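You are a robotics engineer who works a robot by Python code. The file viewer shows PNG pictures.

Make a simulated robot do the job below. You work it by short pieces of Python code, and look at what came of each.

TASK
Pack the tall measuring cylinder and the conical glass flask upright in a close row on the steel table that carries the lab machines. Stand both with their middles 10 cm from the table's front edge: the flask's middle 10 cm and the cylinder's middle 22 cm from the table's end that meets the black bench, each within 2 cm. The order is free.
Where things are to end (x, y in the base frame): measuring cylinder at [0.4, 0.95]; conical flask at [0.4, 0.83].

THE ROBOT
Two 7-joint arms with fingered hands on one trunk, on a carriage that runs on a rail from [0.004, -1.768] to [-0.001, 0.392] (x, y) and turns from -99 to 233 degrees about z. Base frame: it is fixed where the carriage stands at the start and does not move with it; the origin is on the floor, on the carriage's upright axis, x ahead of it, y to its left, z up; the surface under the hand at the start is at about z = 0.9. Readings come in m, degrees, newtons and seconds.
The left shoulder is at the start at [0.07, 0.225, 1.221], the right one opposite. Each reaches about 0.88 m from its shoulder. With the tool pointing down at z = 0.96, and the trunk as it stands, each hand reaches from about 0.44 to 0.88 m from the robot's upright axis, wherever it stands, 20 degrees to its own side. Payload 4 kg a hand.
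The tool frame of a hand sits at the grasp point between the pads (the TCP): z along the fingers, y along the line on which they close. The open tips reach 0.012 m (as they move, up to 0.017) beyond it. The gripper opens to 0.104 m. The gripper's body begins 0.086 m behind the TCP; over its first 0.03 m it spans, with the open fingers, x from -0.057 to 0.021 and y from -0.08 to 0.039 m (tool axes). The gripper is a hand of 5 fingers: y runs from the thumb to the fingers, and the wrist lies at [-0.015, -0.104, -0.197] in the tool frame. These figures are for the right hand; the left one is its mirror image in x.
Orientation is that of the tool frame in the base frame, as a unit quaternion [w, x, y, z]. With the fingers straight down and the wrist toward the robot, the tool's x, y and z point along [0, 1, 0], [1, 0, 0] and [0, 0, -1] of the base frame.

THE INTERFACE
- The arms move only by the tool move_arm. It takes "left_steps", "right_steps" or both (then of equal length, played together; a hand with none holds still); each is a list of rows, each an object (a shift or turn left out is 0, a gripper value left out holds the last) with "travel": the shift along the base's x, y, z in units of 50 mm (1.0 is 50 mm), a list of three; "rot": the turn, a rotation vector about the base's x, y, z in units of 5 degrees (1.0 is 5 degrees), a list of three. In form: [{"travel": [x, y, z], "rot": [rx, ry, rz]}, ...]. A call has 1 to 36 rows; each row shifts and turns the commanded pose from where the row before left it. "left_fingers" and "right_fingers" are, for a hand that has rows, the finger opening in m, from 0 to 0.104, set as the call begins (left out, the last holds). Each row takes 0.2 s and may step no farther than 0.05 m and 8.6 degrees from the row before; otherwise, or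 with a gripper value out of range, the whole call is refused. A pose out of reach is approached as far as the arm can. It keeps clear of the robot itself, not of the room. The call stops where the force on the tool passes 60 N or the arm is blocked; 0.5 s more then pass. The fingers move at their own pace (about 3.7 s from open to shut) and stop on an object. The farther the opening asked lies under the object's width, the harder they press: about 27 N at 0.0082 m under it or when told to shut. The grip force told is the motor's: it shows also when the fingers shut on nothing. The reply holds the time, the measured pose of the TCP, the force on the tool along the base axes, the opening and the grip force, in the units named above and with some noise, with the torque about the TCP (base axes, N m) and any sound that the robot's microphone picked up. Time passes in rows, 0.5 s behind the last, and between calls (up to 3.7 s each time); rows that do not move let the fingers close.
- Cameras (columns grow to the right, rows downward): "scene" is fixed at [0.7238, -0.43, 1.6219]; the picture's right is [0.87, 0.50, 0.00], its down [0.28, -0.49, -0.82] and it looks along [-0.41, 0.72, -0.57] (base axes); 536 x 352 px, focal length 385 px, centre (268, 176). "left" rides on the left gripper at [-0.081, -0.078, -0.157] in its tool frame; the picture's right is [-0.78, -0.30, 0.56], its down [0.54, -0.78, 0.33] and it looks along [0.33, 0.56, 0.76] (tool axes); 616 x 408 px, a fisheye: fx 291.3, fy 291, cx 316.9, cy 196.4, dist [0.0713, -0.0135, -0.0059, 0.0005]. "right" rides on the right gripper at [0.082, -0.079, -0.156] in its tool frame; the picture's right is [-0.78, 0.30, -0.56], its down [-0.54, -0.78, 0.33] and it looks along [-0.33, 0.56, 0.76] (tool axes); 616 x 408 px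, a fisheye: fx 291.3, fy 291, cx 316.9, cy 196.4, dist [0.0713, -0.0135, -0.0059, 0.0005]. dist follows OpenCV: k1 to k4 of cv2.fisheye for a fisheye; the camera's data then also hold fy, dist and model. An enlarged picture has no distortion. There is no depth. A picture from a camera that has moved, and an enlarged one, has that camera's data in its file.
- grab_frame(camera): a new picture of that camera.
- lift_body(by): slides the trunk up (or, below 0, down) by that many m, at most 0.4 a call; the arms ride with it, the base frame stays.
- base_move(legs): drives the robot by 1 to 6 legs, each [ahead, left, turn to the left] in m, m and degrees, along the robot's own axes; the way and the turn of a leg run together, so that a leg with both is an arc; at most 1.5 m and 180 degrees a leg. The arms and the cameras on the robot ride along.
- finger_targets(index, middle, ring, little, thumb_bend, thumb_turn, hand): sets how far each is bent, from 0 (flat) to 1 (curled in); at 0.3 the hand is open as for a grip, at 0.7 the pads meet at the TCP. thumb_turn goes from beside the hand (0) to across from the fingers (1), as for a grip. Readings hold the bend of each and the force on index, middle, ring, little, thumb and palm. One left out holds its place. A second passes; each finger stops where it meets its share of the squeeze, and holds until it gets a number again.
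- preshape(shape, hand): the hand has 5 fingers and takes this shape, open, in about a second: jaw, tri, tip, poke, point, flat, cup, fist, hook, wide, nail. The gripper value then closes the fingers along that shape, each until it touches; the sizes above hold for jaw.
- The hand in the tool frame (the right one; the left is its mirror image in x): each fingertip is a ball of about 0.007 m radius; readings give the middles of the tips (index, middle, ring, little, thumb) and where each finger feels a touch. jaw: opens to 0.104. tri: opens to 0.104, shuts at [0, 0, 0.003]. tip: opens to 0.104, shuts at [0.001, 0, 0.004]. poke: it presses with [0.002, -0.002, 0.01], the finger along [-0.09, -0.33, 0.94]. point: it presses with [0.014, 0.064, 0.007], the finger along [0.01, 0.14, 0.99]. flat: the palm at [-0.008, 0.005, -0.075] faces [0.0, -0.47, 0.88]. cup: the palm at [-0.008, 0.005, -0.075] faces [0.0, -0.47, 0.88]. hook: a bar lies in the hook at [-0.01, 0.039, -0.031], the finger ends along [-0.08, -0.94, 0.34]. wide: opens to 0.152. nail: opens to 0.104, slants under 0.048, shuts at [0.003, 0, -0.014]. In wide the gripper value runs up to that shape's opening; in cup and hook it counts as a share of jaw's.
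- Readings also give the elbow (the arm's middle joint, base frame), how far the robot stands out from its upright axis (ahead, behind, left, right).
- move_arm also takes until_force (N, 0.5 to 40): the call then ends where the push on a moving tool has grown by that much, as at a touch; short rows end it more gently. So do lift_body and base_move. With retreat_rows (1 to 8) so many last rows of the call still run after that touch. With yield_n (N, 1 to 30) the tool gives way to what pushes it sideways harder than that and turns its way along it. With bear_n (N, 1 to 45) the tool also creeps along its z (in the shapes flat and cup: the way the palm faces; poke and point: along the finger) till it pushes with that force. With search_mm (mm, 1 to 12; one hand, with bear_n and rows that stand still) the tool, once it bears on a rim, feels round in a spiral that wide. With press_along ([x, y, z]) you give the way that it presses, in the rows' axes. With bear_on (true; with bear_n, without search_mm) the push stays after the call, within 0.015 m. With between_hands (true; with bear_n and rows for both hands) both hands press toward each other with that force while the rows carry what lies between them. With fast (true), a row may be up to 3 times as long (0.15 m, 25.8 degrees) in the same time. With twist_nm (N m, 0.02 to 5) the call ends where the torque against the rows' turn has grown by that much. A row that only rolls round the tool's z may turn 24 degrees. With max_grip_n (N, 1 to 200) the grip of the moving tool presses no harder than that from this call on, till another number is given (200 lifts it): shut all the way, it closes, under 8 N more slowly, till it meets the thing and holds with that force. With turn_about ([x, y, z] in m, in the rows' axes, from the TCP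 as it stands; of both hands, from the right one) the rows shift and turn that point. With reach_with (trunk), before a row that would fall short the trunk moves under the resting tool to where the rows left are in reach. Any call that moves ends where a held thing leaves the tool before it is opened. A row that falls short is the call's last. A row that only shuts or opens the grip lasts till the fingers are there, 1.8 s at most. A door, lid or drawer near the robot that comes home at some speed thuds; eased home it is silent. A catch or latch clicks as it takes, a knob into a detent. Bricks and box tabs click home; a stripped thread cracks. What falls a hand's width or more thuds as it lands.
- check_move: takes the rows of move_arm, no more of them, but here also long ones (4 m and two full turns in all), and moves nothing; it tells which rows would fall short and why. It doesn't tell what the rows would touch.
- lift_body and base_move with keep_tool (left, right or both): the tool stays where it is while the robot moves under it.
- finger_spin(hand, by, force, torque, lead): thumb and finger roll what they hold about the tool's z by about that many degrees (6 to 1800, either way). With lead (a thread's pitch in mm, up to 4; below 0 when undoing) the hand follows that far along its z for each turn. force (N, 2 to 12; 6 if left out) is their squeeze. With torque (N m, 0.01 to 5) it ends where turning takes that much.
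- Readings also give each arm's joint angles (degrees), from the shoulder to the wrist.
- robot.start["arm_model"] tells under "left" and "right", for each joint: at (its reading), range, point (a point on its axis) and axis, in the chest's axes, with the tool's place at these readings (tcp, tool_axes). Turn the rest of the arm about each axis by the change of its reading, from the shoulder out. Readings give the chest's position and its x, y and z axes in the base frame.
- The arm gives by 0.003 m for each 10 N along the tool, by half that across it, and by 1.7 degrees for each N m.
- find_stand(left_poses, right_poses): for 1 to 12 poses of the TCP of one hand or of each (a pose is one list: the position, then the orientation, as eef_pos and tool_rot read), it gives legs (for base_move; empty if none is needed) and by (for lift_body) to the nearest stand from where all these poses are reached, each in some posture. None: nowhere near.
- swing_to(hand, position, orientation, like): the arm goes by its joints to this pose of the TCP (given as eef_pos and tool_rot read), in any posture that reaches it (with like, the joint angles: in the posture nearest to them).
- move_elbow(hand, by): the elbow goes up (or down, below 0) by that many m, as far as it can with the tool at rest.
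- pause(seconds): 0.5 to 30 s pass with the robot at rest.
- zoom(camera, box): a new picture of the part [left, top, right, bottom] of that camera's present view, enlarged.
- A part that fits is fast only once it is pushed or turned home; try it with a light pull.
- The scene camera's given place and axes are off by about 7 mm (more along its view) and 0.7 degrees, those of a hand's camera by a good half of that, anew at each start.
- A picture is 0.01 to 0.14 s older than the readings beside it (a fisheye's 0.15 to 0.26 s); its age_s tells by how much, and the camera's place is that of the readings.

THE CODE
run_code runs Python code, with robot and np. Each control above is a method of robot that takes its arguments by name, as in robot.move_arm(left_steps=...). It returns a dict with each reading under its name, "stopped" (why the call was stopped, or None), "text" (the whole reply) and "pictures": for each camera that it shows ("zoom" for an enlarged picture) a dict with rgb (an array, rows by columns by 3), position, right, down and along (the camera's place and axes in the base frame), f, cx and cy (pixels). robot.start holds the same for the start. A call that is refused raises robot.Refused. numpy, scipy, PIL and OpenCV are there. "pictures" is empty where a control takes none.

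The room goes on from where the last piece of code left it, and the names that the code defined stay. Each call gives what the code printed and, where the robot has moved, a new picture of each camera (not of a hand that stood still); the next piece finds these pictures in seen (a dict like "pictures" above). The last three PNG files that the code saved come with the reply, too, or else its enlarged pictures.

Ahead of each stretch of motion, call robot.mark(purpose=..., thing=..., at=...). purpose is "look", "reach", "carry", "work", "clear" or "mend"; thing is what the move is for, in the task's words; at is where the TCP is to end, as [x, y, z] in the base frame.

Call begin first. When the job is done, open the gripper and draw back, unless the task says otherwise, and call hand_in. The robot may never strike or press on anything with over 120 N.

Request:
begin()

```text
The code runs in /workdir/runs/start0.
time: 0.0
left_eef_pos: [0.3674, 0.3828, 1.1506]
left_tool_rot: [0.0, 0.707, 0.707, 0.0]
left_wrist_force: [0.0, -0.2, 0.2]
left_ft_torque: [-0.01, 0.01, -0.01]
left_finger_gap: 0.1033
left_gripper_force: 0.1
left_shape: jaw
left_bend: [0.3, 0.3, 0.3, 0.3, 0.3, 0.97]
left_finger forces: [0.0, 0.0, 0.0, 0.0, 0.0, 0.1]
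left_fingertips: [[-0.0061, 0.058, 0.0029], [0.0115, 0.0592, 0.0037], [0.028, 0.0611, 0.001], [0.0433, 0.0567, -0.0187], [-0.0001, -0.0591, 0.0013]]
left_joint angles: [-21.7, 77.0, 59.3, 135.2, 85.2, -94.7, 33.9]
left_elbow: [0.0578, 0.5615, 1.1613]
right_eef_pos: [0.3814, 0.015, 1.2349]
right_tool_rot: [-0.001, 0.708, 0.706, 0.001]
right_wrist_force: [-0.4, 0.2, 0.4]
right_ft_torque: [-0.02, -0.03, 0.0]
right_finger_gap: 0.1037
right_gripper_force: 0.1
right_shape: jaw
right_bend: [0.3, 0.3, 0.3, 0.3, 0.3, 0.97]
right_finger forces: [0.0, 0.0, 0.0, 0.0, 0.0, 0.0]
right_fingertips: [[0.0059, 0.0581, 0.0037], [-0.0113, 0.0589, 0.0036], [-0.0279, 0.0585, -0.0003], [-0.042, 0.0572, -0.019], [-0.0006, -0.0596, 0.0021]]
right_joint angles: [132.7, 19.4, -87.3, 118.7, 96.9, -91.4, 99.5]
right_elbow: [0.3104, -0.3187, 1.4439]
trunk travel left (down, up): [-0.716, 0.224]
robot x, y, heading: [-0.0002, 0.0016, 0.1]
stands out: [0.458, 0.228, 0.632, 1.989]
chest position: [0.0006, -0.0014, 1.2213]
chest axes: [[1.0, 0.0, 0.0], [0.0, 1.0, 0.0], [0.0, 0.0, 1.0]]
at 0 s; pictures: scene, right, left
```

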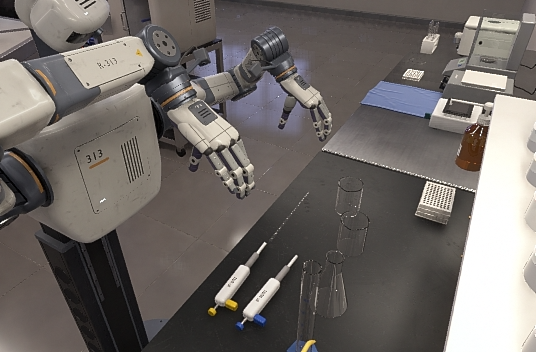

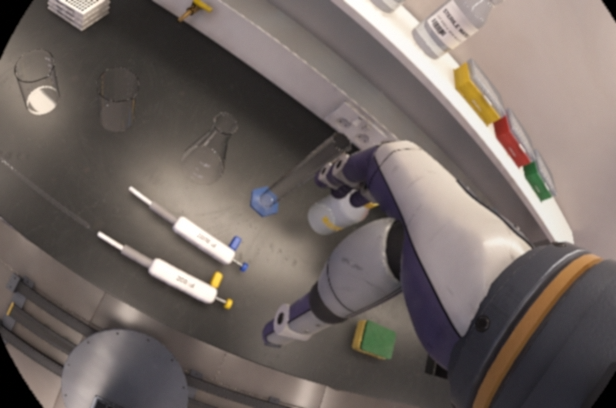

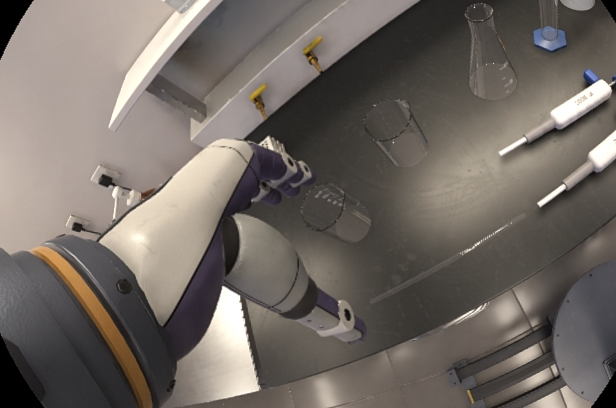

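```python
import json
s=robot.start
print(s.keys())
for k,p in s['pictures'].items():
    print(k,{a:(b if a!='rgb' else b.shape) for a,b in p.items()})
print(json.dumps(s['arm_model'],default=str))
z1=robot.zoom(camera='scene',box=[260,220,400,352])
z2=robot.zoom(camera='scene',box=[300,40,536,220])
print(z1.keys()); print(z1['text'])
print({a:(b if a!='rgb' else b.shape) for a,b in z1['pictures']['zoom'].items()})
```

```text
dict_keys(['stopped', 'text', 'time', 'left_eef_pos', 'left_tool_rot', 'left_wrist_force', 'left_ft_torque', 'left_finger_gap', 'left_gripper_force', 'left_shape', 'left_bend', 'left_finger forces', 'left_fingertips', 'left_joint angles', 'left_elbow', 'right_eef_pos', 'right_tool_rot', 'right_wrist_force', 'right_ft_torque', 'right_finger_gap', 'right_gripper_force', 'right_shape', 'right_bend', 'right_finger forces', 'right_fingertips', 'right_joint angles', 'right_elbow', 'trunk travel left (down, up)', 'robot x, y, heading', 'stands out', 'chest position', 'chest axes', 'pictures', 'arm_model'])
scene {'position': array([ 0.7238, -0.43  ,  1.6219]), 'right': array([0.8683, 0.496 , 0.    ]), 'down': array([ 0.2804, -0.4909, -0.8249]), 'along': array([-0.4091,  0.7163, -0.5654]), 'f': 385.1, 'cx': 268.0, 'cy': 176.0, 'age_s': 0.048, 'rgb': (352, 536, 3)}
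right {'position': array([0.3037, 0.0975, 1.3925]), 'right': array([ 0.2948, -0.7766,  0.5567]), 'down': array([-0.7768, -0.5341, -0.3338]), 'along': array([ 0.5565, -0.3341, -0.7606]), 'f': 291.3, 'cx': 316.9, 'cy': 196.4, 'fy': 291.0, 'dist': array([ 0.0713, -0.0135, -0.0059,  0.0005]), 'model': 'fisheye', 'age_s': 0.192, 'rgb': (408, 616, 3)}
left {'position': array([0.2886, 0.3031, 1.3073]), 'right': array([-0.2964, -0.7757, -0.5571]), 'down': array([-0.7761,  0.5356, -0.3328]), 'along': array([ 0.5565,  0.3338, -0.7608]), 'f': 291.3, 'cx': 316.9, 'cy': 196.4, 'fy': 291.0, 'dist': array([ 0.0713, -0.0135, -0.0059,  0.0005]), 'model': 'fisheye', 'age_s': 0.177, 'rgb': (408, 616, 3)}
{"left": {"at": [-21.67, 77.04, 59.28, 135.25, 85.24, -94.73, 33.89], "range": [[-66.0, 170.0], [-23.0, 147.0], [-147.0, 147.0], [2.0, 144.0], [-164.0, 164.0], [-115.0, 115.0], [-172.0, 172.0]], "point": [[0.07, 0.155, 0.0], [0.07, 0.225, 0.0], [0.0615, 0.3244, -0.0213], [0.0575, 0.5602, -0.0591], [0.13, 0.5197, 0.0041], [0.2629, 0.3986, 0.1267], [0.296, 0.3986, 0.0827]], "axis": [[0.0, -1.0, 0.0], [0.9294, 0.0, -0.3692], [0.0828, -0.9745, 0.2085], [0.6151, -0.1146, -0.78], [-0.6108, 0.5563, -0.5634], [-0.4457, -0.8297, -0.336], [-0.6018, -0.0001, 0.7986]], "slides": [false, false, false, false, false, false, false], "tcp": [0.3674, 0.3837, -0.0706], "tool_axes": [[0.0005, 1.0, 0.0005], [1.0, -0.0005, 0.0], [0.0, 0.0005, -1.0]]}, "right": {"at": [132.74, 19.45, -87.31, 118.67, 96.93, -91.42, 99.54], "range": [[-66.0, 170.0], [-23.0, 147.0], [-147.0, 147.0], [2.0, 144.0], [-164.0, 164.0], [-115.0, 115.0], [-172.0, 172.0]], "point": [[0.07, -0.155, 0.0], [0.07, -0.225, 0.0], [0.1406, -0.259, 0.0653], [0.3097, -0.3194, 0.2228], [0.309, -0.2152, 0.2284], [0.2772, -0.0006, 0.2113], [0.3103, -0.0006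, 0.1674]], "axis": [[0.0, -1.0, 0.0], [0.6786, 0.0, -0.7345], [0.6926, -0.333, 0.6399], [-0.6894, -0.0443, 0.7231], [-0.1459, 0.9862, -0.0787], [0.7876, 0.1639, 0.594], [0.6021, 0.0002, -0.7984]], "slides": [false, false, false, false, false, false, false], "tcp": [0.3818, 0.0145, 0.0141], "tool_axes": [[0.0014, 1.0, 0.0012], [1.0, -0.0014, 0.0004], [0.0004, 0.0012, -1.0]]}}
dict_keys(['stopped', 'text', '2.67 times; it has an f, cx and cy of its own', 'pictures'])
2.67 times; it has an f, cx and cy of its own
{'position': array([ 0.7238, -0.43  ,  1.6219]), 'right': array([0.8683, 0.496 , 0.    ]), 'down': array([ 0.2804, -0.4909, -0.8249]), 'along': array([-0.4091,  0.7163, -0.5654]), 'f': 1026.9, 'cx': 102.7, 'cy': -117.3, 'age_s': 0.048, 'rgb': (352, 536, 3)}
at 0 s; pictures: 002_zoom.png, 003_zoom.png
```

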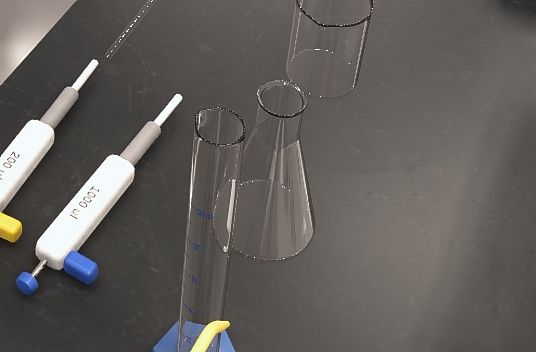

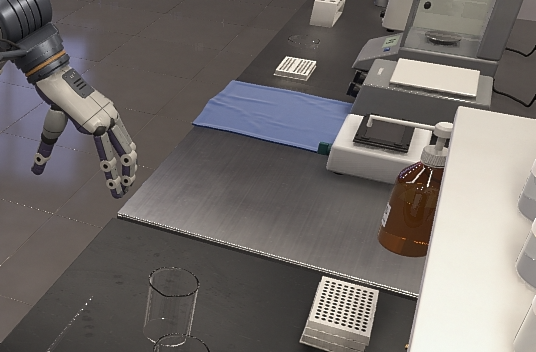

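```python
z3=robot.zoom(camera='right',box=[160,90,380,240])
z4=robot.zoom(camera='left',box=[440,0,616,120])
z5=robot.zoom(camera='left',box=[160,270,370,408])
for z in (z2,z3,z4,z5): print({a:(b if a!='rgb' else b.shape) for a,b in z['pictures']['zoom'].items()})
```

```text
{'position': array([ 0.7238, -0.43  ,  1.6219]), 'right': array([0.8683, 0.496 , 0.    ]), 'down': array([ 0.2804, -0.4909, -0.8249]), 'along': array([-0.4091,  0.7163, -0.5654]), 'f': 753.1, 'cx': 11.9, 'cy': 266.0, 'age_s': 0.048, 'rgb': (352, 536, 3)}
{'position': array([0.3037, 0.0975, 1.3925]), 'right': array([ 0.2948, -0.7766,  0.5567]), 'down': array([-0.7768, -0.5341, -0.3338]), 'along': array([ 0.5565, -0.3341, -0.7606]), 'f': 736.5, 'cx': 448.3, 'cy': 399.8, 'age_s': 0.192, 'rgb': (616, 616, 3)}
{'position': array([0.2886, 0.3031, 1.3073]), 'right': array([-0.2964, -0.7757, -0.5571]), 'down': array([-0.7761,  0.5356, -0.3328]), 'along': array([ 0.5565,  0.3338, -0.7608]), 'f': 330.6, 'cx': -93.1, 'cy': 708.7, 'age_s': 0.177, 'rgb': (616, 616, 3)}
{'position': array([0.2886, 0.3031, 1.3073]), 'right': array([-0.2964, -0.7757, -0.5571]), 'down': array([-0.7761,  0.5356, -0.3328]), 'along': array([ 0.5565,  0.3338, -0.7608]), 'f': 671.6, 'cx': 470.9, 'cy': -97.3, 'age_s': 0.177, 'rgb': (616, 616, 3)}
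at 0 s; pictures: 004_zoom.png, 005_zoom.png, 006_zoom.png
```

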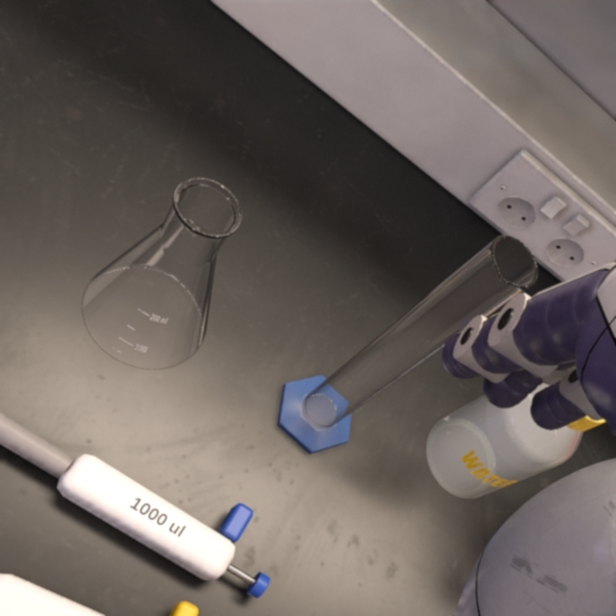

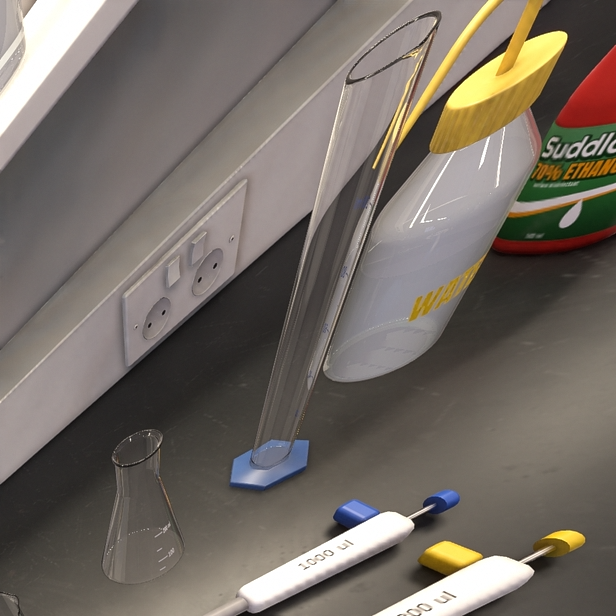

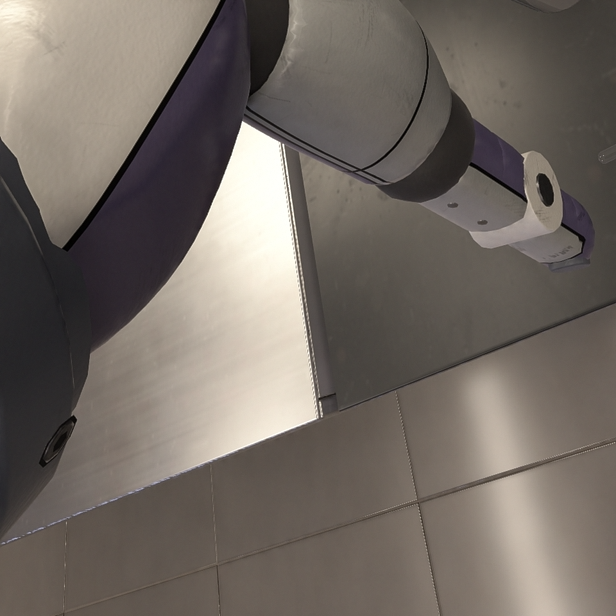

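```python
import cv2
from scipy.spatial.transform import Rotation as Rot
from PIL import Image, ImageDraw
def ray(p,u,v):
    if p.get('model')=='fisheye':
        K=np.array([[p['f'],0,p['cx']],[0,p['fy'],p['cy']],[0,0,1]])
        x=(u-p['cx'])/p['f']; y=(v-p['cy'])/p['fy']
        td=np.hypot(x,y); k=p['dist']; t=td
        for i in range(30):
            t=t-(t*(1+k[0]*t**2+k[1]*t**4+k[2]*t**6+k[3]*t**8)-td)/(1+3*k[0]*t**2+5*k[1]*t**4+7*k[2]*t**6+9*k[3]*t**8)
        d=np.array([np.sin(t)*x/td,np.sin(t)*y/td,np.cos(t)])
    else:
        d=np.array([(u-p['cx'])/p['f'],(v-p['cy'])/p['f'],1])
    w=d[0]*np.array(p['right'])+d[1]*np.array(p['down'])+d[2]*np.array(p['along'])
    return np.array(p['position']),w/np.linalg.norm(w)
def proj(p,X):
    d=np.array(X)-p['position']; c=np.array([d@p['right'],d@p['down'],d@p['along']])
    if p.get('model')=='fisheye':
        r=np.hypot(c[0],c[1]); t=np.arctan2(r,c[2]); k=p['dist']
        td=t*(1+k[0]*t**2+k[1]*t**4+k[2]*t**6+k[3]*t**8)
        return np.array([p['cx']+p['f']*td*c[0]/r,p['cy']+p['fy']*td*c[1]/r])
    return np.array([p['cx']+p['f']*c[0]/c[2],p['cy']+p['f']*c[1]/c[2]])
def onz(p,u,v,z):
    o,d=ray(p,u,v); return o+d*(z-o[2])/d[2]
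def tri(*obs):
    A=np.zeros((3,3));b=np.zeros(3);R=[]
    for p,u,v in obs:
        o,d=ray(p,u,v);M=np.eye(3)-np.outer(d,d);A+=M;b+=M@o;R.append((o,M))
    X=np.linalg.solve(A,b)
    return X,[round(float(np.linalg.norm(M@(X-o))),4) for o,M in R]
np.set_printoptions(precision=4,suppress=True)
Z1,Z2,Z3,Z4,Z5=[z['pictures']['zoom'] for z in (z1,z2,z3,z4,z5)]
S0,R0,L0=[s['pictures'][k] for k in('scene','right','left')]
print('flask top',tri((Z1,282,98),(Z3,207,208),(Z4,137,447.5)))
print('flask bot',tri((Z1,263,220),(Z3,142,316),(Z4,143,555)))
print('cyl top',tri((Z1,220,126),(Z3,514,262),(Z4,393,47)))
print('cyl bot',tri((Z3,315,415),(Z4,269,463)))
print('corner',tri((Z2,118,214),(Z5,319,417)))
print('pip tip',tri((Z1,179,97),(L0,501,154),(R0,131,188)))
print('pip btn',tri((Z1,26,283),(Z3,260,586),(Z4,443,501)))
for n,p,u,v in[('corner',Z2,118,214),('corner',Z5,319,417),('edge',Z2,416,294),('front',Z2,193,125),('frontL',Z5,0,543),('edgeL',Z5,282,145),('cloth',Z2,318,152),('shaker',Z2,328,172),('bottle',Z2,405,245),('rack',Z2,330,345),('beaker1',Z2,168,335),('beaker2',Z1,322,73),('wash',Z3,470,455),('wash',Z4,375,352)]:
    print(n,onz(p,u,v,0.9))
print('beaker1 top',tri((S0,350,184),(L0,323,206),(R0,34,66)))
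print('beaker2 top',tri((S0,354,220),(L0,387,119),(R0,119,84)))
```

```text
flask top (array([0.57  , 0.119 , 1.0468]), [0.0031, 0.0026, 0.0014])
flask bot (array([0.5695, 0.1175, 0.9048]), [0.0045, 0.0054, 0.0026])
cyl top (array([ 0.5744, -0.0185,  1.1497]), [0.0038, 0.003, 0.0014])
cyl bot (array([ 0.5702, -0.0147,  0.9166]), [0.0004, 0.0004])
corner (array([0.3011, 0.7031, 0.9198]), [0.0004, 0.0004])
pip tip (array([0.4537, 0.1942, 0.9191]), [0.0044, 0.0012, 0.0032])
pip btn (array([ 0.4383, -0.0369,  0.9152]), [0.0066, 0.0048, 0.0021])
corner [0.2891 0.7344 0.9   ]
corner [0.302 0.724 0.9  ]
edge [0.8052 0.7377 0.9   ]
front [0.2797 1.1992 0.9   ]
frontL [0.3031 1.1256 0.9   ]
edgeL [0.491  0.7222 0.9   ]
cloth [0.5622 1.1959 0.9   ]
shaker [0.5995 1.1088 0.9   ]
bottle [0.7721 0.8862 0.9   ]
rack [0.7095 0.5381 0.9   ]
beaker1 [0.4947 0.4419 0.9   ]
beaker2 [0.5512 0.305  0.9   ]
wash [ 0.6283 -0.1567  0.9   ]
wash [ 0.6219 -0.1562  0.9   ]
beaker1 top (array([0.4917, 0.4331, 1.0029]), [0.0004, 0.0006, 0.0005])
beaker2 top (array([0.5523, 0.2996, 1.0003]), [0.0025, 0.0011, 0.0015])
at 0 s; pictures: none, as the robot has not moved
```

```python
def zoom(cam,box):
    return robot.zoom(camera=cam,box=[int(round(b)) for b in box])['pictures']['zoom']
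A1=zoom('scene',[280,240,370,299])
A2=zoom('scene',[240,55,380,147])
A3=zoom('scene',[150,105,300,203])
print('shelf edge')
for (u,v) in[(496,95),(447,351)]:
    o,d=ray(S0,u,v); print(o,d,[onz(S0,u,v,z) for z in(1.2,1.25,1.3)])
for (u,v) in[(340,0),(430,85),(530,195)]:
    print([onz(R0,u,v,z) for z in(1.2,1.25,1.3)])
for (u,v) in[(110,125),(160,30)]:
    print(ray(L0,u,v))
print(tri((S0,496,95),(L0,110,125)))
```

```text
shelf edge
[ 0.7238 -0.43    1.6219] [ 0.0389  0.9425 -0.3318] [array([0.7733, 0.7684, 1.2   ]), array([0.7675, 0.6264, 1.25  ]), array([0.7616, 0.4844, 1.3   ])]
[ 0.7238 -0.43    1.6219] [ 0.1022  0.6068 -0.7883] [array([ 0.7785, -0.1052,  1.2   ]), array([ 0.772 , -0.1437,  1.25  ]), array([ 0.7655, -0.1822,  1.3   ])]
[array([0.8073, 0.1009, 1.2   ]), array([0.6765, 0.1   , 1.25  ]), array([0.5457, 0.0991, 1.3   ])]
[array([ 0.8035, -0.1213,  1.2   ]), array([ 0.6737, -0.0645,  1.25  ]), array([ 0.5438, -0.0076,  1.3   ])]
[array([ 0.8609, -0.5854,  1.2   ]), array([ 0.7162, -0.408 ,  1.25  ]), array([ 0.5715, -0.2307,  1.3   ])]
(array([0.2886, 0.3031, 1.3073]), array([ 0.7705,  0.6206, -0.1459]))
(array([0.2886, 0.3031, 1.3073]), array([ 0.9324,  0.34  , -0.1228]))
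(array([0.7708, 0.6936, 1.2208]), [0.0052, 0.0052])
at 0 s; pictures: 007_zoom.png, 008_zoom.png, 009_zoom.png
```

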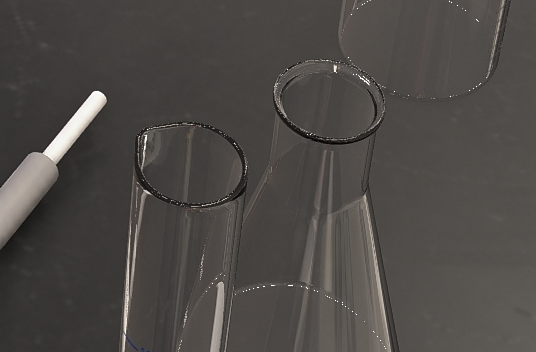

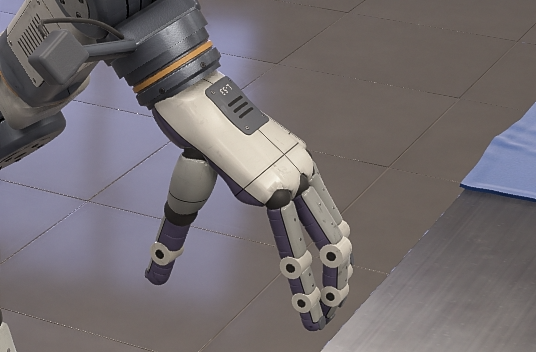

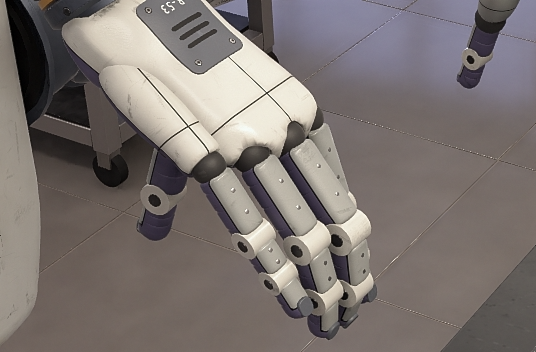

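```python
def Rq(q): return Rot.from_quat([q[1],q[2],q[3],q[0]])
def qR(R):
    q=R.as_quat(); return [q[3],q[0],q[1],q[2]]
def tips(r,h): return np.array(r[h+'_eef_pos'])+Rq(r[h+'_tool_rot']).apply(np.array(r[h+'_fingertips']))
def overlay(p,name,balls=(),circles=(),sc=2):
    im=Image.fromarray(p['rgb']); im=im.resize((im.width*sc,im.height*sc),Image.LANCZOS); d=ImageDraw.Draw(im)
    for X in balls:
        v=X-p['position']; v/=np.linalg.norm(v); a=np.cross(v,[0.3,0.2,1]);a/=np.linalg.norm(a);b=np.cross(v,a)
        pts=[tuple(proj(p,X+0.007*(a*np.cos(t)+b*np.sin(t)))*sc) for t in np.linspace(0,2*np.pi,40)]
        d.line(pts,fill=(0,255,0))
    for X,r in circles:
        pts=[tuple(proj(p,np.array(X)+r*np.array([np.cos(t),np.sin(t),0]))*sc) for t in np.linspace(0,2*np.pi,60)]
        d.line(pts,fill=(255,0,0))
    im.save(name)
A4=zoom('left',[250,130,400,360])
overlay(A2,'o1.png',tips(s,'left'))
overlay(A3,'o2.png',list(tips(s,'right'))+list(tips(s,'left')))
overlay(A4,'o3.png',tips(s,'left'))
```

```text
at 0 s; pictures: o1.png, o2.png, o3.png
```

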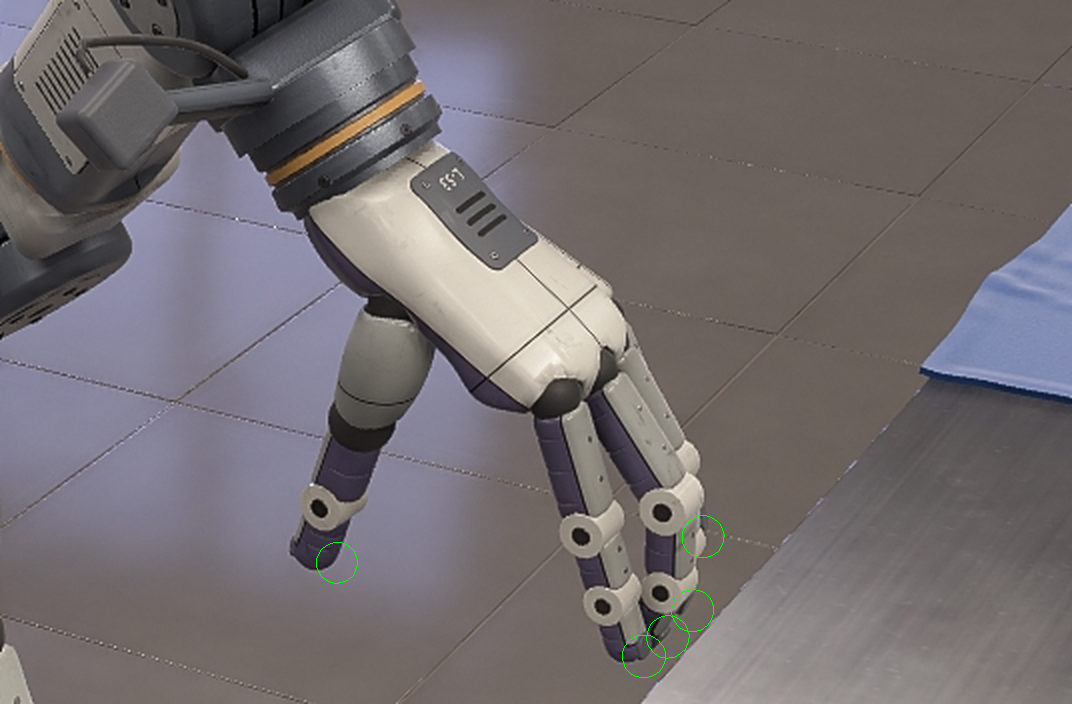

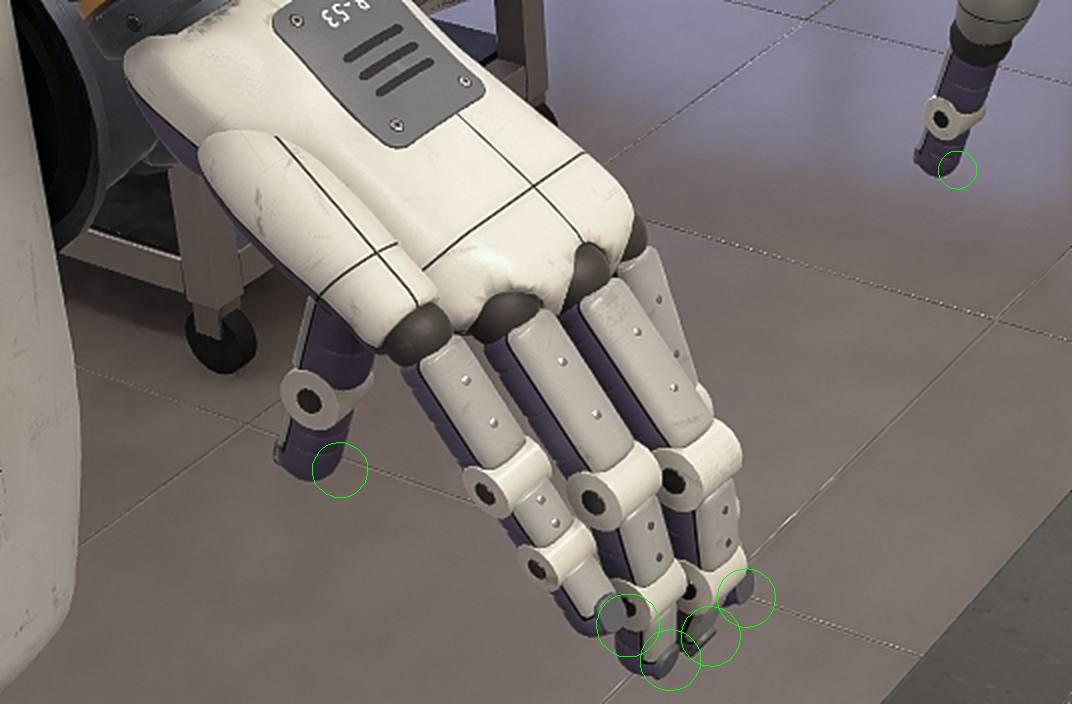

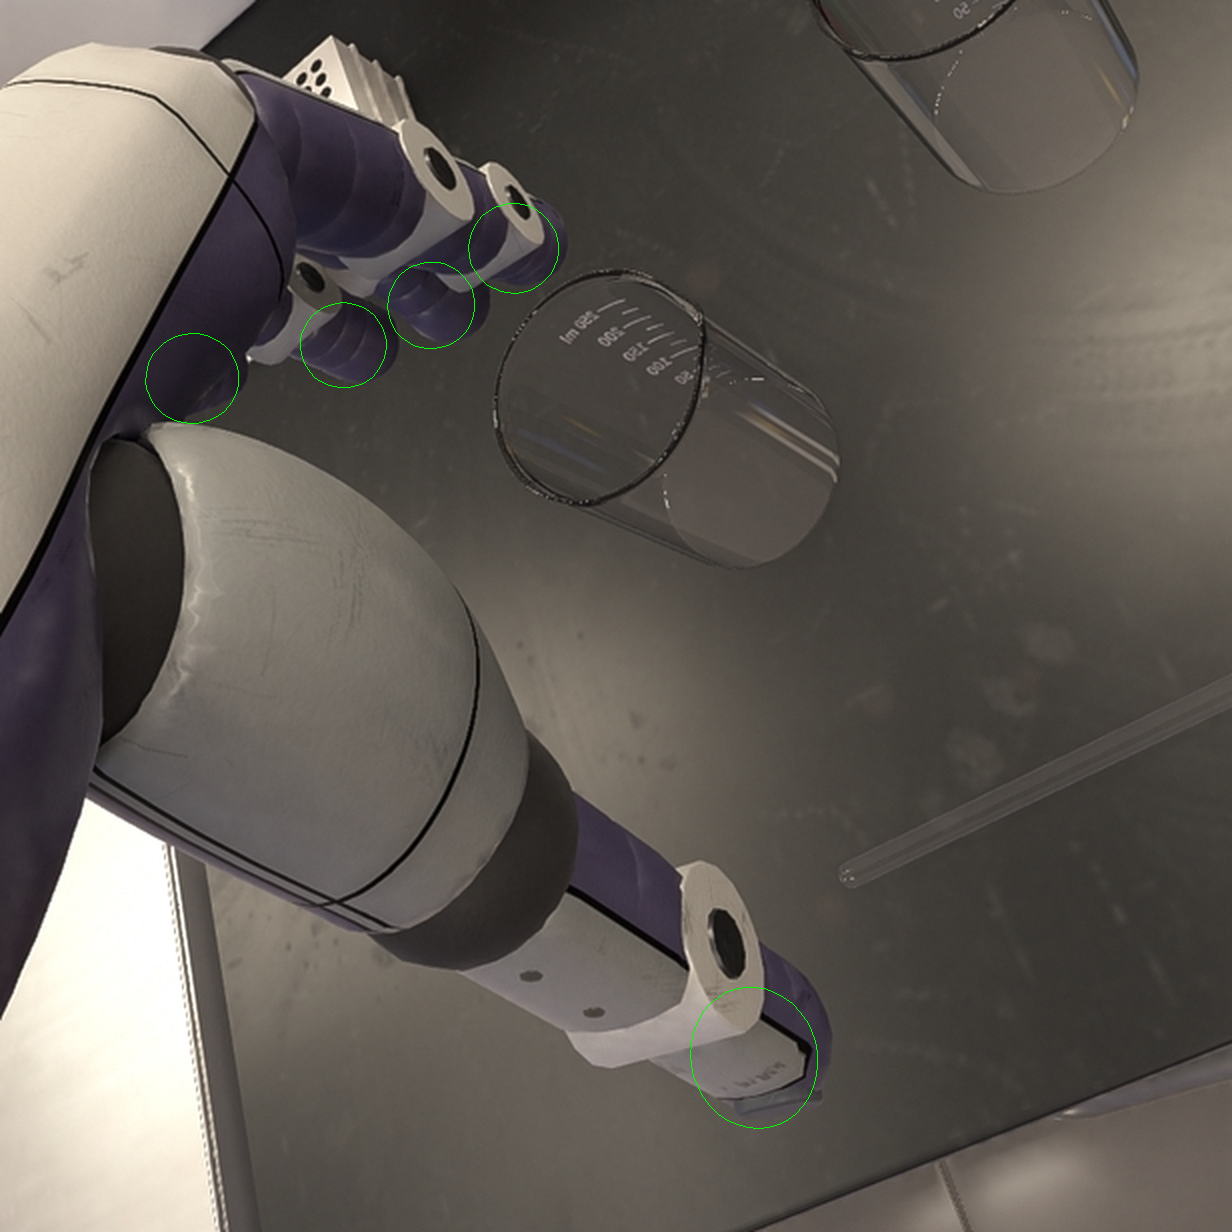

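```python
A5=zoom('right',[235,130,385,360])
overlay(A5,'o1.png',tips(s,'right'))
DOWN=Rot.from_matrix(np.array([[0,1,0],[1,0,0],[0,0,-1]]).T)
def top(yaw): return Rot.from_euler('z',yaw,degrees=True)*DOWN
def pose(p,R): return list(map(float,p))+list(map(float,qR(R)))
for name,kw in [('left all top',dict(left_poses=[pose([.57,.118,1.03],top(-30)),pose([.572,-.016,1.13],top(-40)),pose([.4,.83,1.03],top(40)),pose([.4,.95,1.13],top(50)),pose([.4,.95,1.22],top(50))])),
   ('both pick',dict(left_poses=[pose([.57,.118,1.03],top(-20))],right_poses=[pose([.572,-.016,1.13],top(10)),pose([.572,-.016,1.27],top(10))])),
   ('both place',dict(left_poses=[pose([.4,.83,1.03],top(30))],right_poses=[pose([.4,.95,1.13],top(70)),pose([.4,.95,1.25],top(70))]))]:
    try:
        r=robot.find_stand(**kw); print(name,r['text'])
    except Exception as e: print(name,e)
```

```text
left all top legs: [[-0.0005, 0.2272, 0.0], [0.0, 0.0, -15.0]]
by: 0.0
both pick legs: []
by: 0.0
both place legs: [[-0.0009, 0.392, 0.0], [0.0, 0.0, 60.0]]
by: 0.1
at 0 s; pictures: scene, o1.png
```

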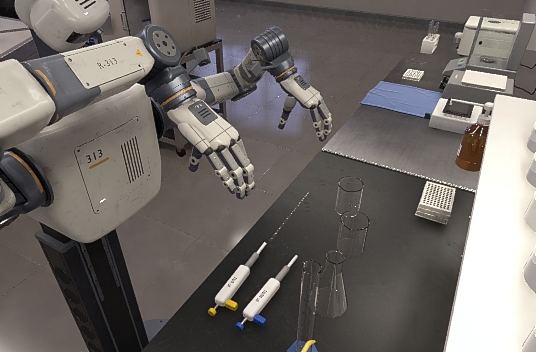

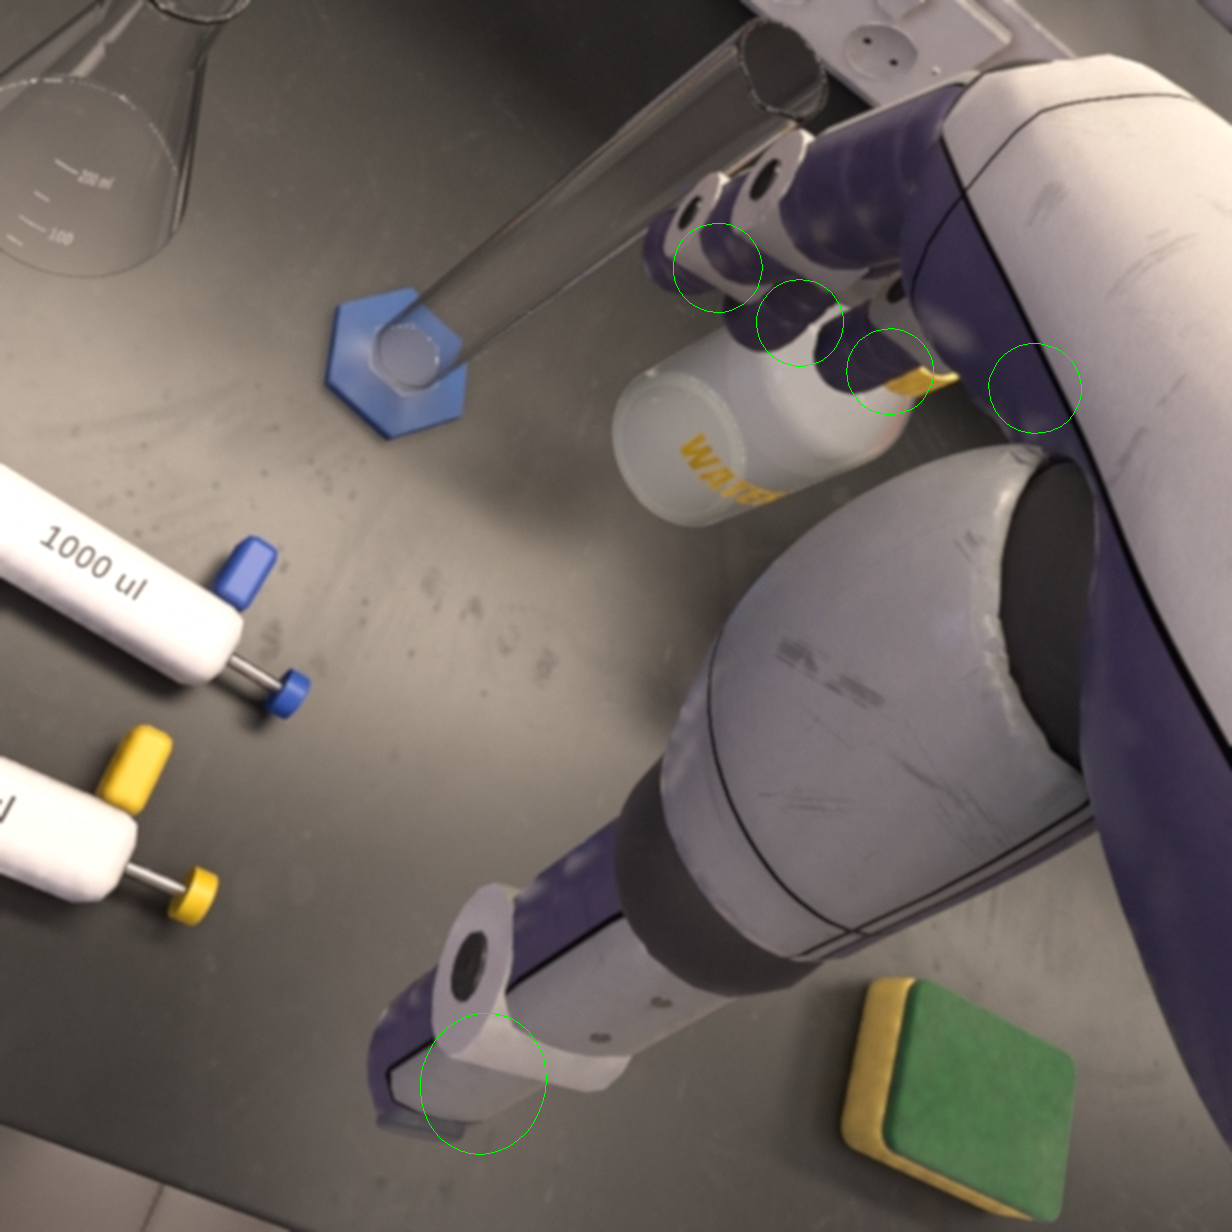

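```python
from scipy.optimize import least_squares
CAL={'S':np.zeros(6),'L':np.zeros(6),'R':np.zeros(6)}
def cal(p,c):
    if isinstance(c,str): c=CAL[c]
    M=np.array([p['right'],p['down'],p['along']]).T
    q=dict(p); q['position']=np.array(p['position'])+M@c[3:]
    M2=M@Rot.from_rotvec(c[:3]).as_matrix()
    q['right'],q['down'],q['along']=M2.T
    return q
tl,tr=tips(s,'left'),tips(s,'right')
known=[('L',A4,261,120,tl[0]),('L',A4,222.5,150.5,tl[1]),('L',A4,177.5,170,tl[2]),('L',A4,384,523,tl[4]),
 ('R',A5,344,124,tr[0]),('R',A5,383.5,154,tr[1]),('R',A5,428.5,175,tr[2]),('R',A5,216,530,tr[4]),
 ('S',A2,158,274,tl[4]),('S',A2,312.5,320.5,tl[0]),('S',A3,155,225.5,tr[4]),('S',A3,299,303,tr[3]),('S',A3,322.5,322.5,tr[2])]
pts={'flask_top':[('S',A1,329,101),('R',Z3,207.5,208),('L',Z4,137,447.5)],
 'flask_bot':[('S',Z1,263,220),('R',Z3,142,316),('L',Z4,143,555)],
 'cyl_top':[('S',A1,191.5,165),('R',A5,392,34),('L',Z4,392,47.5)],
 'cyl_bot':[('R',Z3,315,414),('L',Z4,269,462)],
 'corner':[('S',Z2,118,214),('L',Z5,316,418)],
 'piptip':[('S',A1,99,98),('L',L0,502,153.5),('R',R0,132,189)],
 'pipbtn':[('S',Z1,26,283),('R',Z3,259,585),('L',Z4,442,501)],
 'ybtn':[('R',A5,96,448),('L',Z4,560,543),('S',S0,212,312)],
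 'bluetab':[('S',Z1,81,267),('R',Z3,236,522),('L',Z4,357,515)],
 'b1':[('S',Z2,174,282),('L',A4,300,193),('R',R0,34,66)],
 'b2':[('S',S0,354,220),('L',L0,387,119),('R',R0,119,84)]}
def BA(known,pts,zfix={}):
    names=list(pts); X0=[tri(*[(cal(p,c),u,v) for c,p,u,v in pts[n]])[0] for n in names]
    def res(x):
        C={k:x[6*i:6*i+6] for i,k in enumerate('SLR')}; r=[]
        r+=list(C['S']/np.array([.008]*3+[.005,.005,.008]))
        for k in'LR': r+=list(C[k]/np.array([.005]*3+[.003,.003,.004]))
        def e(c,p,u,v,X,sg):
            o,d=ray(cal(p,C[c]),u,v); w=X-o; return list((w-d*(w@d))/sg)
        for c,p,u,v,X in known: r+=e(c,p,u,v,X,.001)
        for i,n in enumerate(names):
            X=x[18+3*i:21+3*i]
            for c,p,u,v in pts[n]: r+=e(c,p,u,v,X,.0007 if 'top' in n else .0015)
            if n in zfix: r.append((X[2]-zfix[n][0])/zfix[n][1])
        return np.array(r)
    sol=least_squares(res,np.concatenate([CAL[k] for k in'SLR']+X0))
    for i,k in enumerate('SLR'): CAL[k]=sol.x[6*i:6*i+6]; print(k,np.degrees(CAL[k][:3]),CAL[k][3:])
    out={}
    for n in names:
        out[n],e_=tri(*[(cal(p,c),u,v) for c,p,u,v in pts[n]]); print(n,out[n],e_)
    print('cost',sol.cost)
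    return out
P=BA(known,pts)
ft,ct=P['flask_top'],P['cyl_top']
overlay(cal(A1,'S'),'o1.png',circles=[(ft,.0185),([ft[0],ft[1],ft[2]-.035],.017),([ft[0],ft[1],.903],.042),(ct,.015)])
overlay(cal(Z3,'R'),'o2.png',circles=[(ft,.0185),([ft[0],ft[1],ft[2]-.035],.017),([ft[0],ft[1],.903],.042),(ct,.015),([ct[0],ct[1],.903],.03)])
print('wash nozzle', onz(cal(Z1,'S'),226,325,1.1),onz(cal(Z1,'S'),226,325,1.15), onz(cal(Z4,'L'),376,165,1.1),onz(cal(Z4,'L'),376,165,1.15))
```

```text
S [-0.092   0.2301 -0.1111] [0.0034 0.0031 0.0058]
L [ 0.0272 -0.0185  0.0281] [-0.0015  0.001  -0.001 ]
R [-0.1058 -0.0131  0.1669] [ 0.0052  0.0022 -0.0012]
flask_top [0.5751 0.1165 1.044 ] [0.0001, 0.0003, 0.0002]
flask_bot [0.5737 0.1161 0.9013] [0.0009, 0.0022, 0.0018]
cyl_top [ 0.5796 -0.0233  1.1493] [0.0001, 0.0002, 0.0003]
cyl_bot [ 0.5764 -0.0219  0.9083] [0.0003, 0.0003]
corner [0.3012 0.7278 0.9012] [0.0007, 0.0007]
piptip [0.4573 0.1925 0.9141] [0.0011, 0.0008, 0.0011]
pipbtn [ 0.4411 -0.0383  0.913 ] [0.0007, 0.0004, 0.0004]
ybtn [ 0.3716 -0.0384  0.9124] [0.0002, 0.0001, 0.0004]
bluetab [ 0.4703 -0.0053  0.913 ] [0.0002, 0.0012, 0.001]
b1 [0.4984 0.4403 0.9933] [0.0016, 0.0007, 0.001]
b2 [0.5579 0.3007 0.9952] [0.0008, 0.0011, 0.0011]
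cost 10.926054679713394
wash nozzle [ 0.625 -0.109  1.1  ] [ 0.6347 -0.1397  1.15  ] [ 0.5809 -0.0378  1.1   ] [0.5106 0.0442 1.15  ]
at 0 s; pictures: o1.png, o2.png
```

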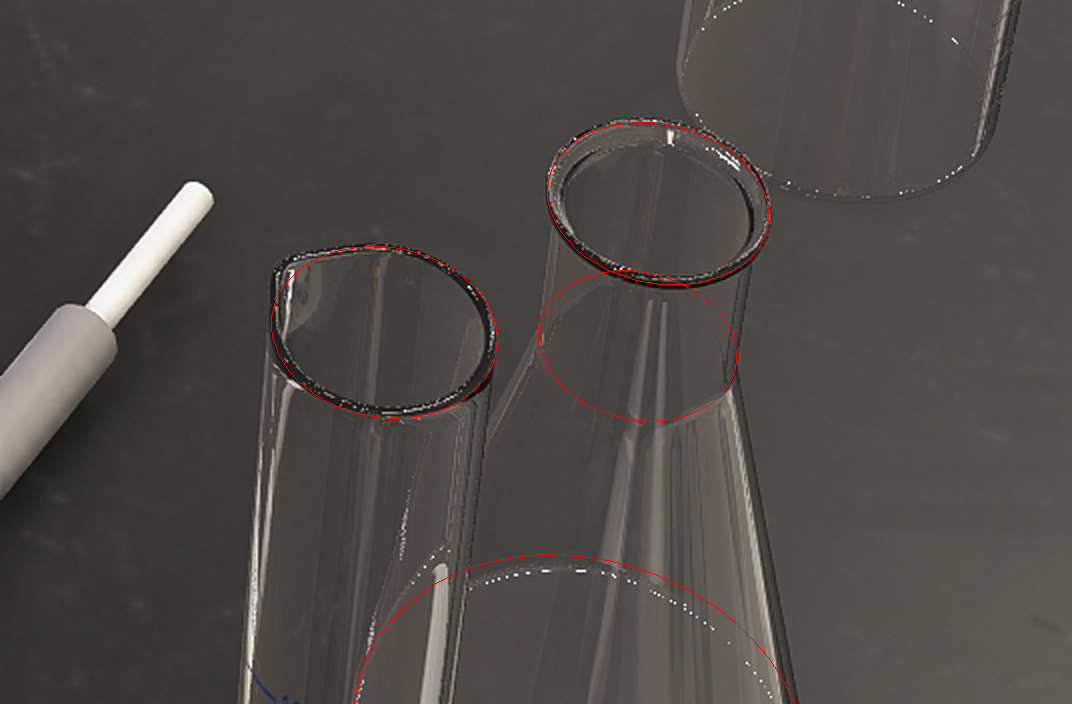

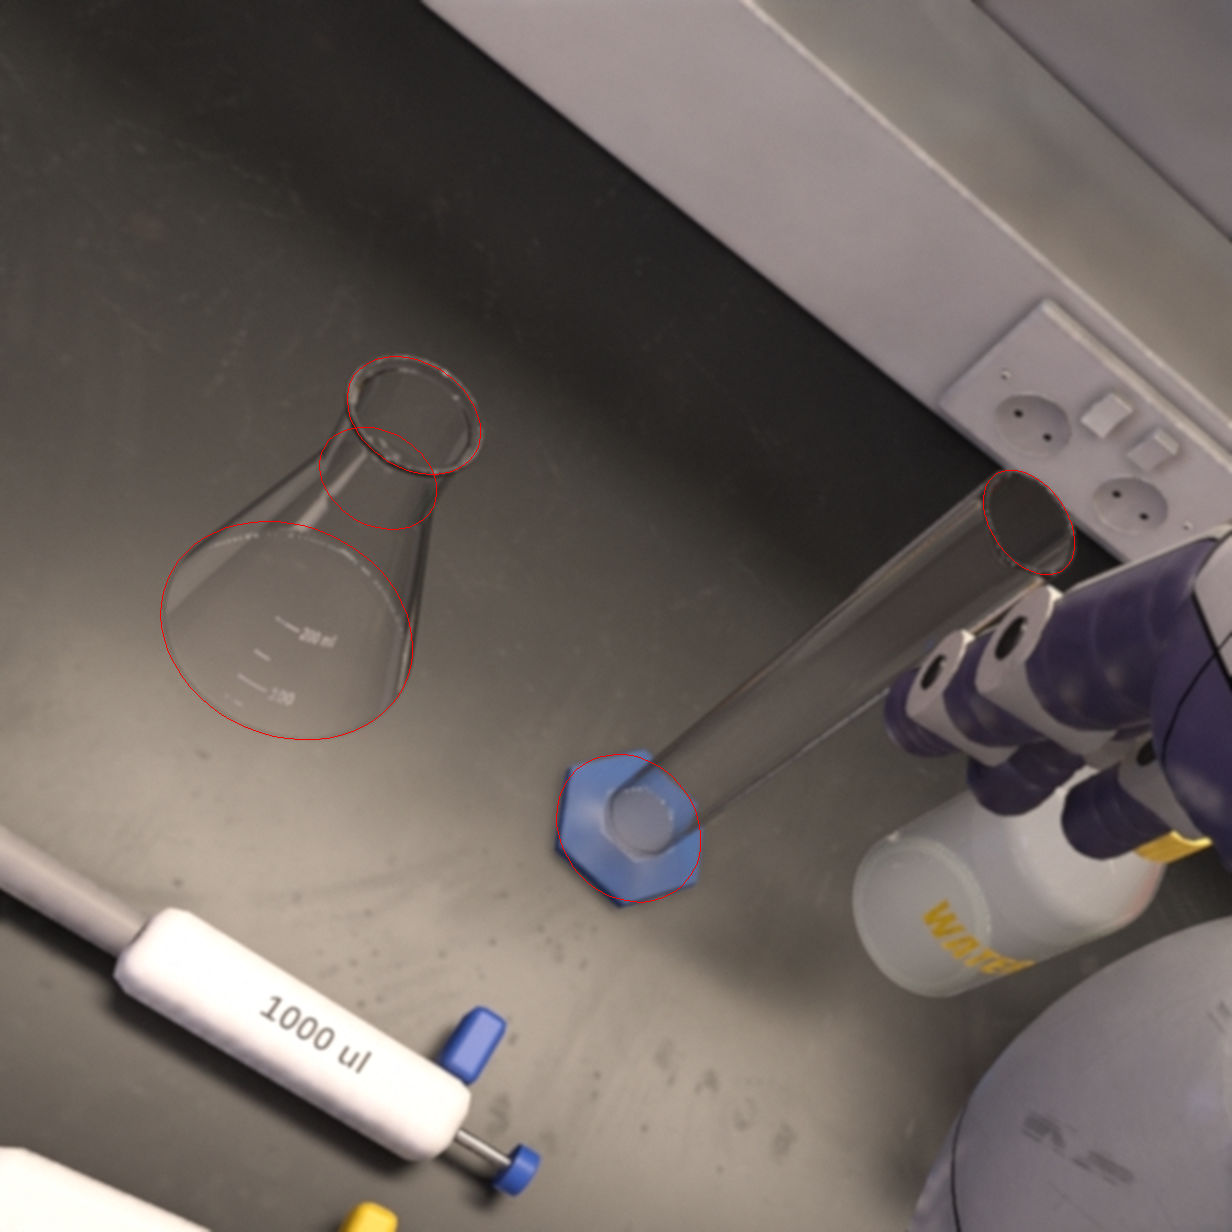

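```python
from math import comb
last=s
def cur(h): return np.array(last[h+'_eef_pos']),Rq(last[h+'_tool_rot'])
def bez(C,n=400):
    C=np.array(C,float);k=len(C)-1;t=np.linspace(0,1,n)[:,None]
    return sum(comb(k,i)*t**i*(1-t)**(k-i)*C[i] for i in range(k+1))
def rows(p0,R0_,ctrl,R1=None,vmax=0.035,wmax=6,n=None):
    B=bez([p0]+list(ctrl)); L=np.r_[0,np.cumsum(np.linalg.norm(np.diff(B,axis=0),axis=1))]
    rv=np.zeros(3) if R1 is None else np.degrees((R1*R0_.inv()).as_rotvec())
    if n is None: n=int(max(3,np.ceil(1.5*L[-1]/vmax),np.ceil(1.5*np.linalg.norm(rv)/wmax)))
    t=np.linspace(0,1,n+1); u=3*t**2-2*t**3
    Pp=np.array([np.interp(u*L[-1],L,B[:,i]) for i in range(3)]).T
    return [{'travel':list(map(float,(Pp[i+1]-Pp[i])/.05)),'rot':list(map(float,rv*(u[i+1]-u[i])/5))} for i in range(n)]
def show(r,hs=('left','right')):
    global last; last=r
    print('t',r['time'],'stopped',r['stopped'],'base',r['robot x, y, heading'],'chest',r['chest position'])
    for h in hs:
        for k in('eef_pos','tool_rot','wrist_force','ft_torque','finger_gap','gripper_force','finger forces','fingertips','joint angles','elbow'): print(' ',h,k,r[h+'_'+k])
    for k in r:
        if k not in s: print(' +',k,r[k])
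CYL=np.array([.579,-.023]); FLK=np.array([.575,.1165])
RR,RL=top(20),top(-25)
gR=np.r_[CYL,1.131]-RR.apply([-.002,0,0]); gL=np.r_[FLK,1.031]-RL.apply([.002,0,0])
p,R_=cur('right'); rowsR=rows(p,R_,[[.50,-.01,1.24],[gR[0],gR[1],1.24],[gR[0],gR[1],1.175]],RR)
print(robot.check_move(right_steps=rowsR+[{'travel':[0,0,-.88]}])['text'])
p,R_=cur('left'); rowsL=rows(p,R_,[[.50,.23,1.15],[gL[0],gL[1],1.14],[gL[0],gL[1],1.07]],RL)
print(robot.check_move(left_steps=rowsL+[{'travel':[0,0,-.8]}],right_steps=rowsR+[{'travel':[0,0,-.88]}]+[{}]*(len(rowsL)-len(rowsR)))['text'])
print(gR,gL,len(rowsR),len(rowsL)); print('cart wheel',onz(cal(S0,'S'),180,156,0))
```

```text
every row is in reach
right fingertips at the last pose, as now bent (base frame): [[0.631, 0.004, 1.128], [0.638, -0.012, 1.127], [0.644, -0.028, 1.131], [0.647, -0.042, 1.15], [0.523, -0.042, 1.129]]
every row is in reach
left fingertips at the last pose, as now bent (base frame): [[0.624, 0.086, 1.027], [0.632, 0.101, 1.026], [0.64, 0.116, 1.03], [0.644, 0.13, 1.049], [0.521, 0.141, 1.028]]
right fingertips at the last pose, as now bent (base frame): [[0.631, 0.004, 1.128], [0.638, -0.012, 1.127], [0.644, -0.028, 1.131], [0.647, -0.042, 1.15], [0.523, -0.042, 1.129]]
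[ 0.5783 -0.0211  1.131 ] [0.5742 0.1147 1.031 ] 10 16
cart wheel [-1.1793  1.5146  0.    ]
at 0 s; pictures: scene
```

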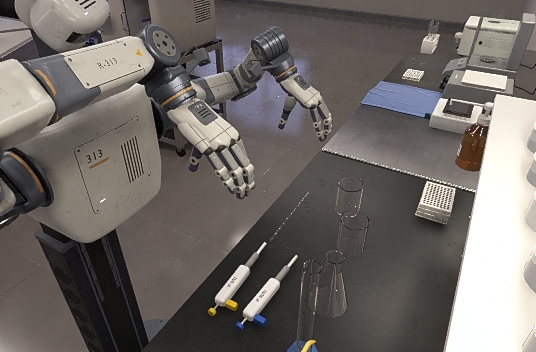

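```python
RR,RL=top(40),top(-40)
gR=np.r_[CYL,1.131]-RR.apply([-.002,0,0]); gL=np.r_[FLK,1.031]-RL.apply([.002,0,0])
p,R_=cur('right'); rowsR=rows(p,R_,[[.50,-.01,1.235],[gR[0],gR[1],1.235],[gR[0],gR[1],1.172]],RR,n=11)
p,R_=cur('left'); rowsL=rows(p,R_,[[.50,.23,1.14],[gL[0],gL[1],1.13],[gL[0],gL[1],1.07]],RL)
c=robot.check_move(left_steps=rowsL+[{'travel':[0,0,-.8]}],right_steps=rowsR+[{'travel':[0,0,-.82]}]+[{}]*(len(rowsL)-len(rowsR)))['text']
print(c)
if c.startswith('every row'):
    robot.mark(purpose='reach',thing='measuring cylinder',at=list(map(float,gR)))
    robot.preshape(shape='tri',hand='right')
    r=robot.move_arm(right_steps=rowsR,right_fingers=0.075); show(r,['right'])
    r1=r
    u,v=proj(cal(r['pictures']['right'],'R'),ct)
    B1=zoom('right',[u-70,v-70,u+70,v+70]); B2=zoom('scene',[255,205,375,285])
    overlay(cal(B1,'R'),'o1.png',tips(r,'right'),[(ct,.015)]); overlay(cal(B2,'S'),'o2.png',tips(r,'right'),[(ct,.015)])
```

```text
every row is in reach
left fingertips at the last pose, as now bent (base frame): [[0.614, 0.074, 1.027], [0.626, 0.086, 1.026], [0.638, 0.099, 1.03], [0.645, 0.112, 1.049], [0.529, 0.154, 1.028]]
right fingertips at the last pose, as now bent (base frame): [[0.619, 0.02, 1.128], [0.63, 0.008, 1.127], [0.641, -0.005, 1.131], [0.649, -0.018, 1.15], [0.533, -0.06, 1.129]]
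t 3.6 stopped None base [-0.0002, 0.0016, 0.1] chest [0.0005, -0.0014, 1.2218]
  right eef_pos [0.5778, -0.022, 1.1727]
  right tool_rot [0.002, 0.423, 0.906, 0.001]
  right wrist_force [0.0, -0.2, 0.1]
  right ft_torque [0.0, 0.0, 0.0]
  right finger_gap 0.0778
  right gripper_force 0.0
  right finger forces [0.1, 0.1, 0.0, 0.0, 0.0, 0.0]
  right fingertips [[0.009, 0.0452, 0.0043], [-0.0088, 0.0448, 0.0042], [-0.0255, -0.0073, -0.0545], [-0.0364, -0.0076, -0.0623], [0.0005, -0.0464, 0.0046]]
  right joint angles [107.7, 30.4, -88.8, 94.5, 89.3, -65.4, 27.9]
  right elbow [0.3581, -0.3787, 1.3142]
 + right joints allow a turn about the tool's z of [150.0, -110.0]
Traceback (most recent call last):
  File "code9", line 13, in <module>
    u,v=proj(cal(r['pictures']['right'],'R'),ct)
                 ~~~~~~~~~~~~~^^^^^^^^^
KeyError: 'right'
at 4 s; pictures: scene, right
```

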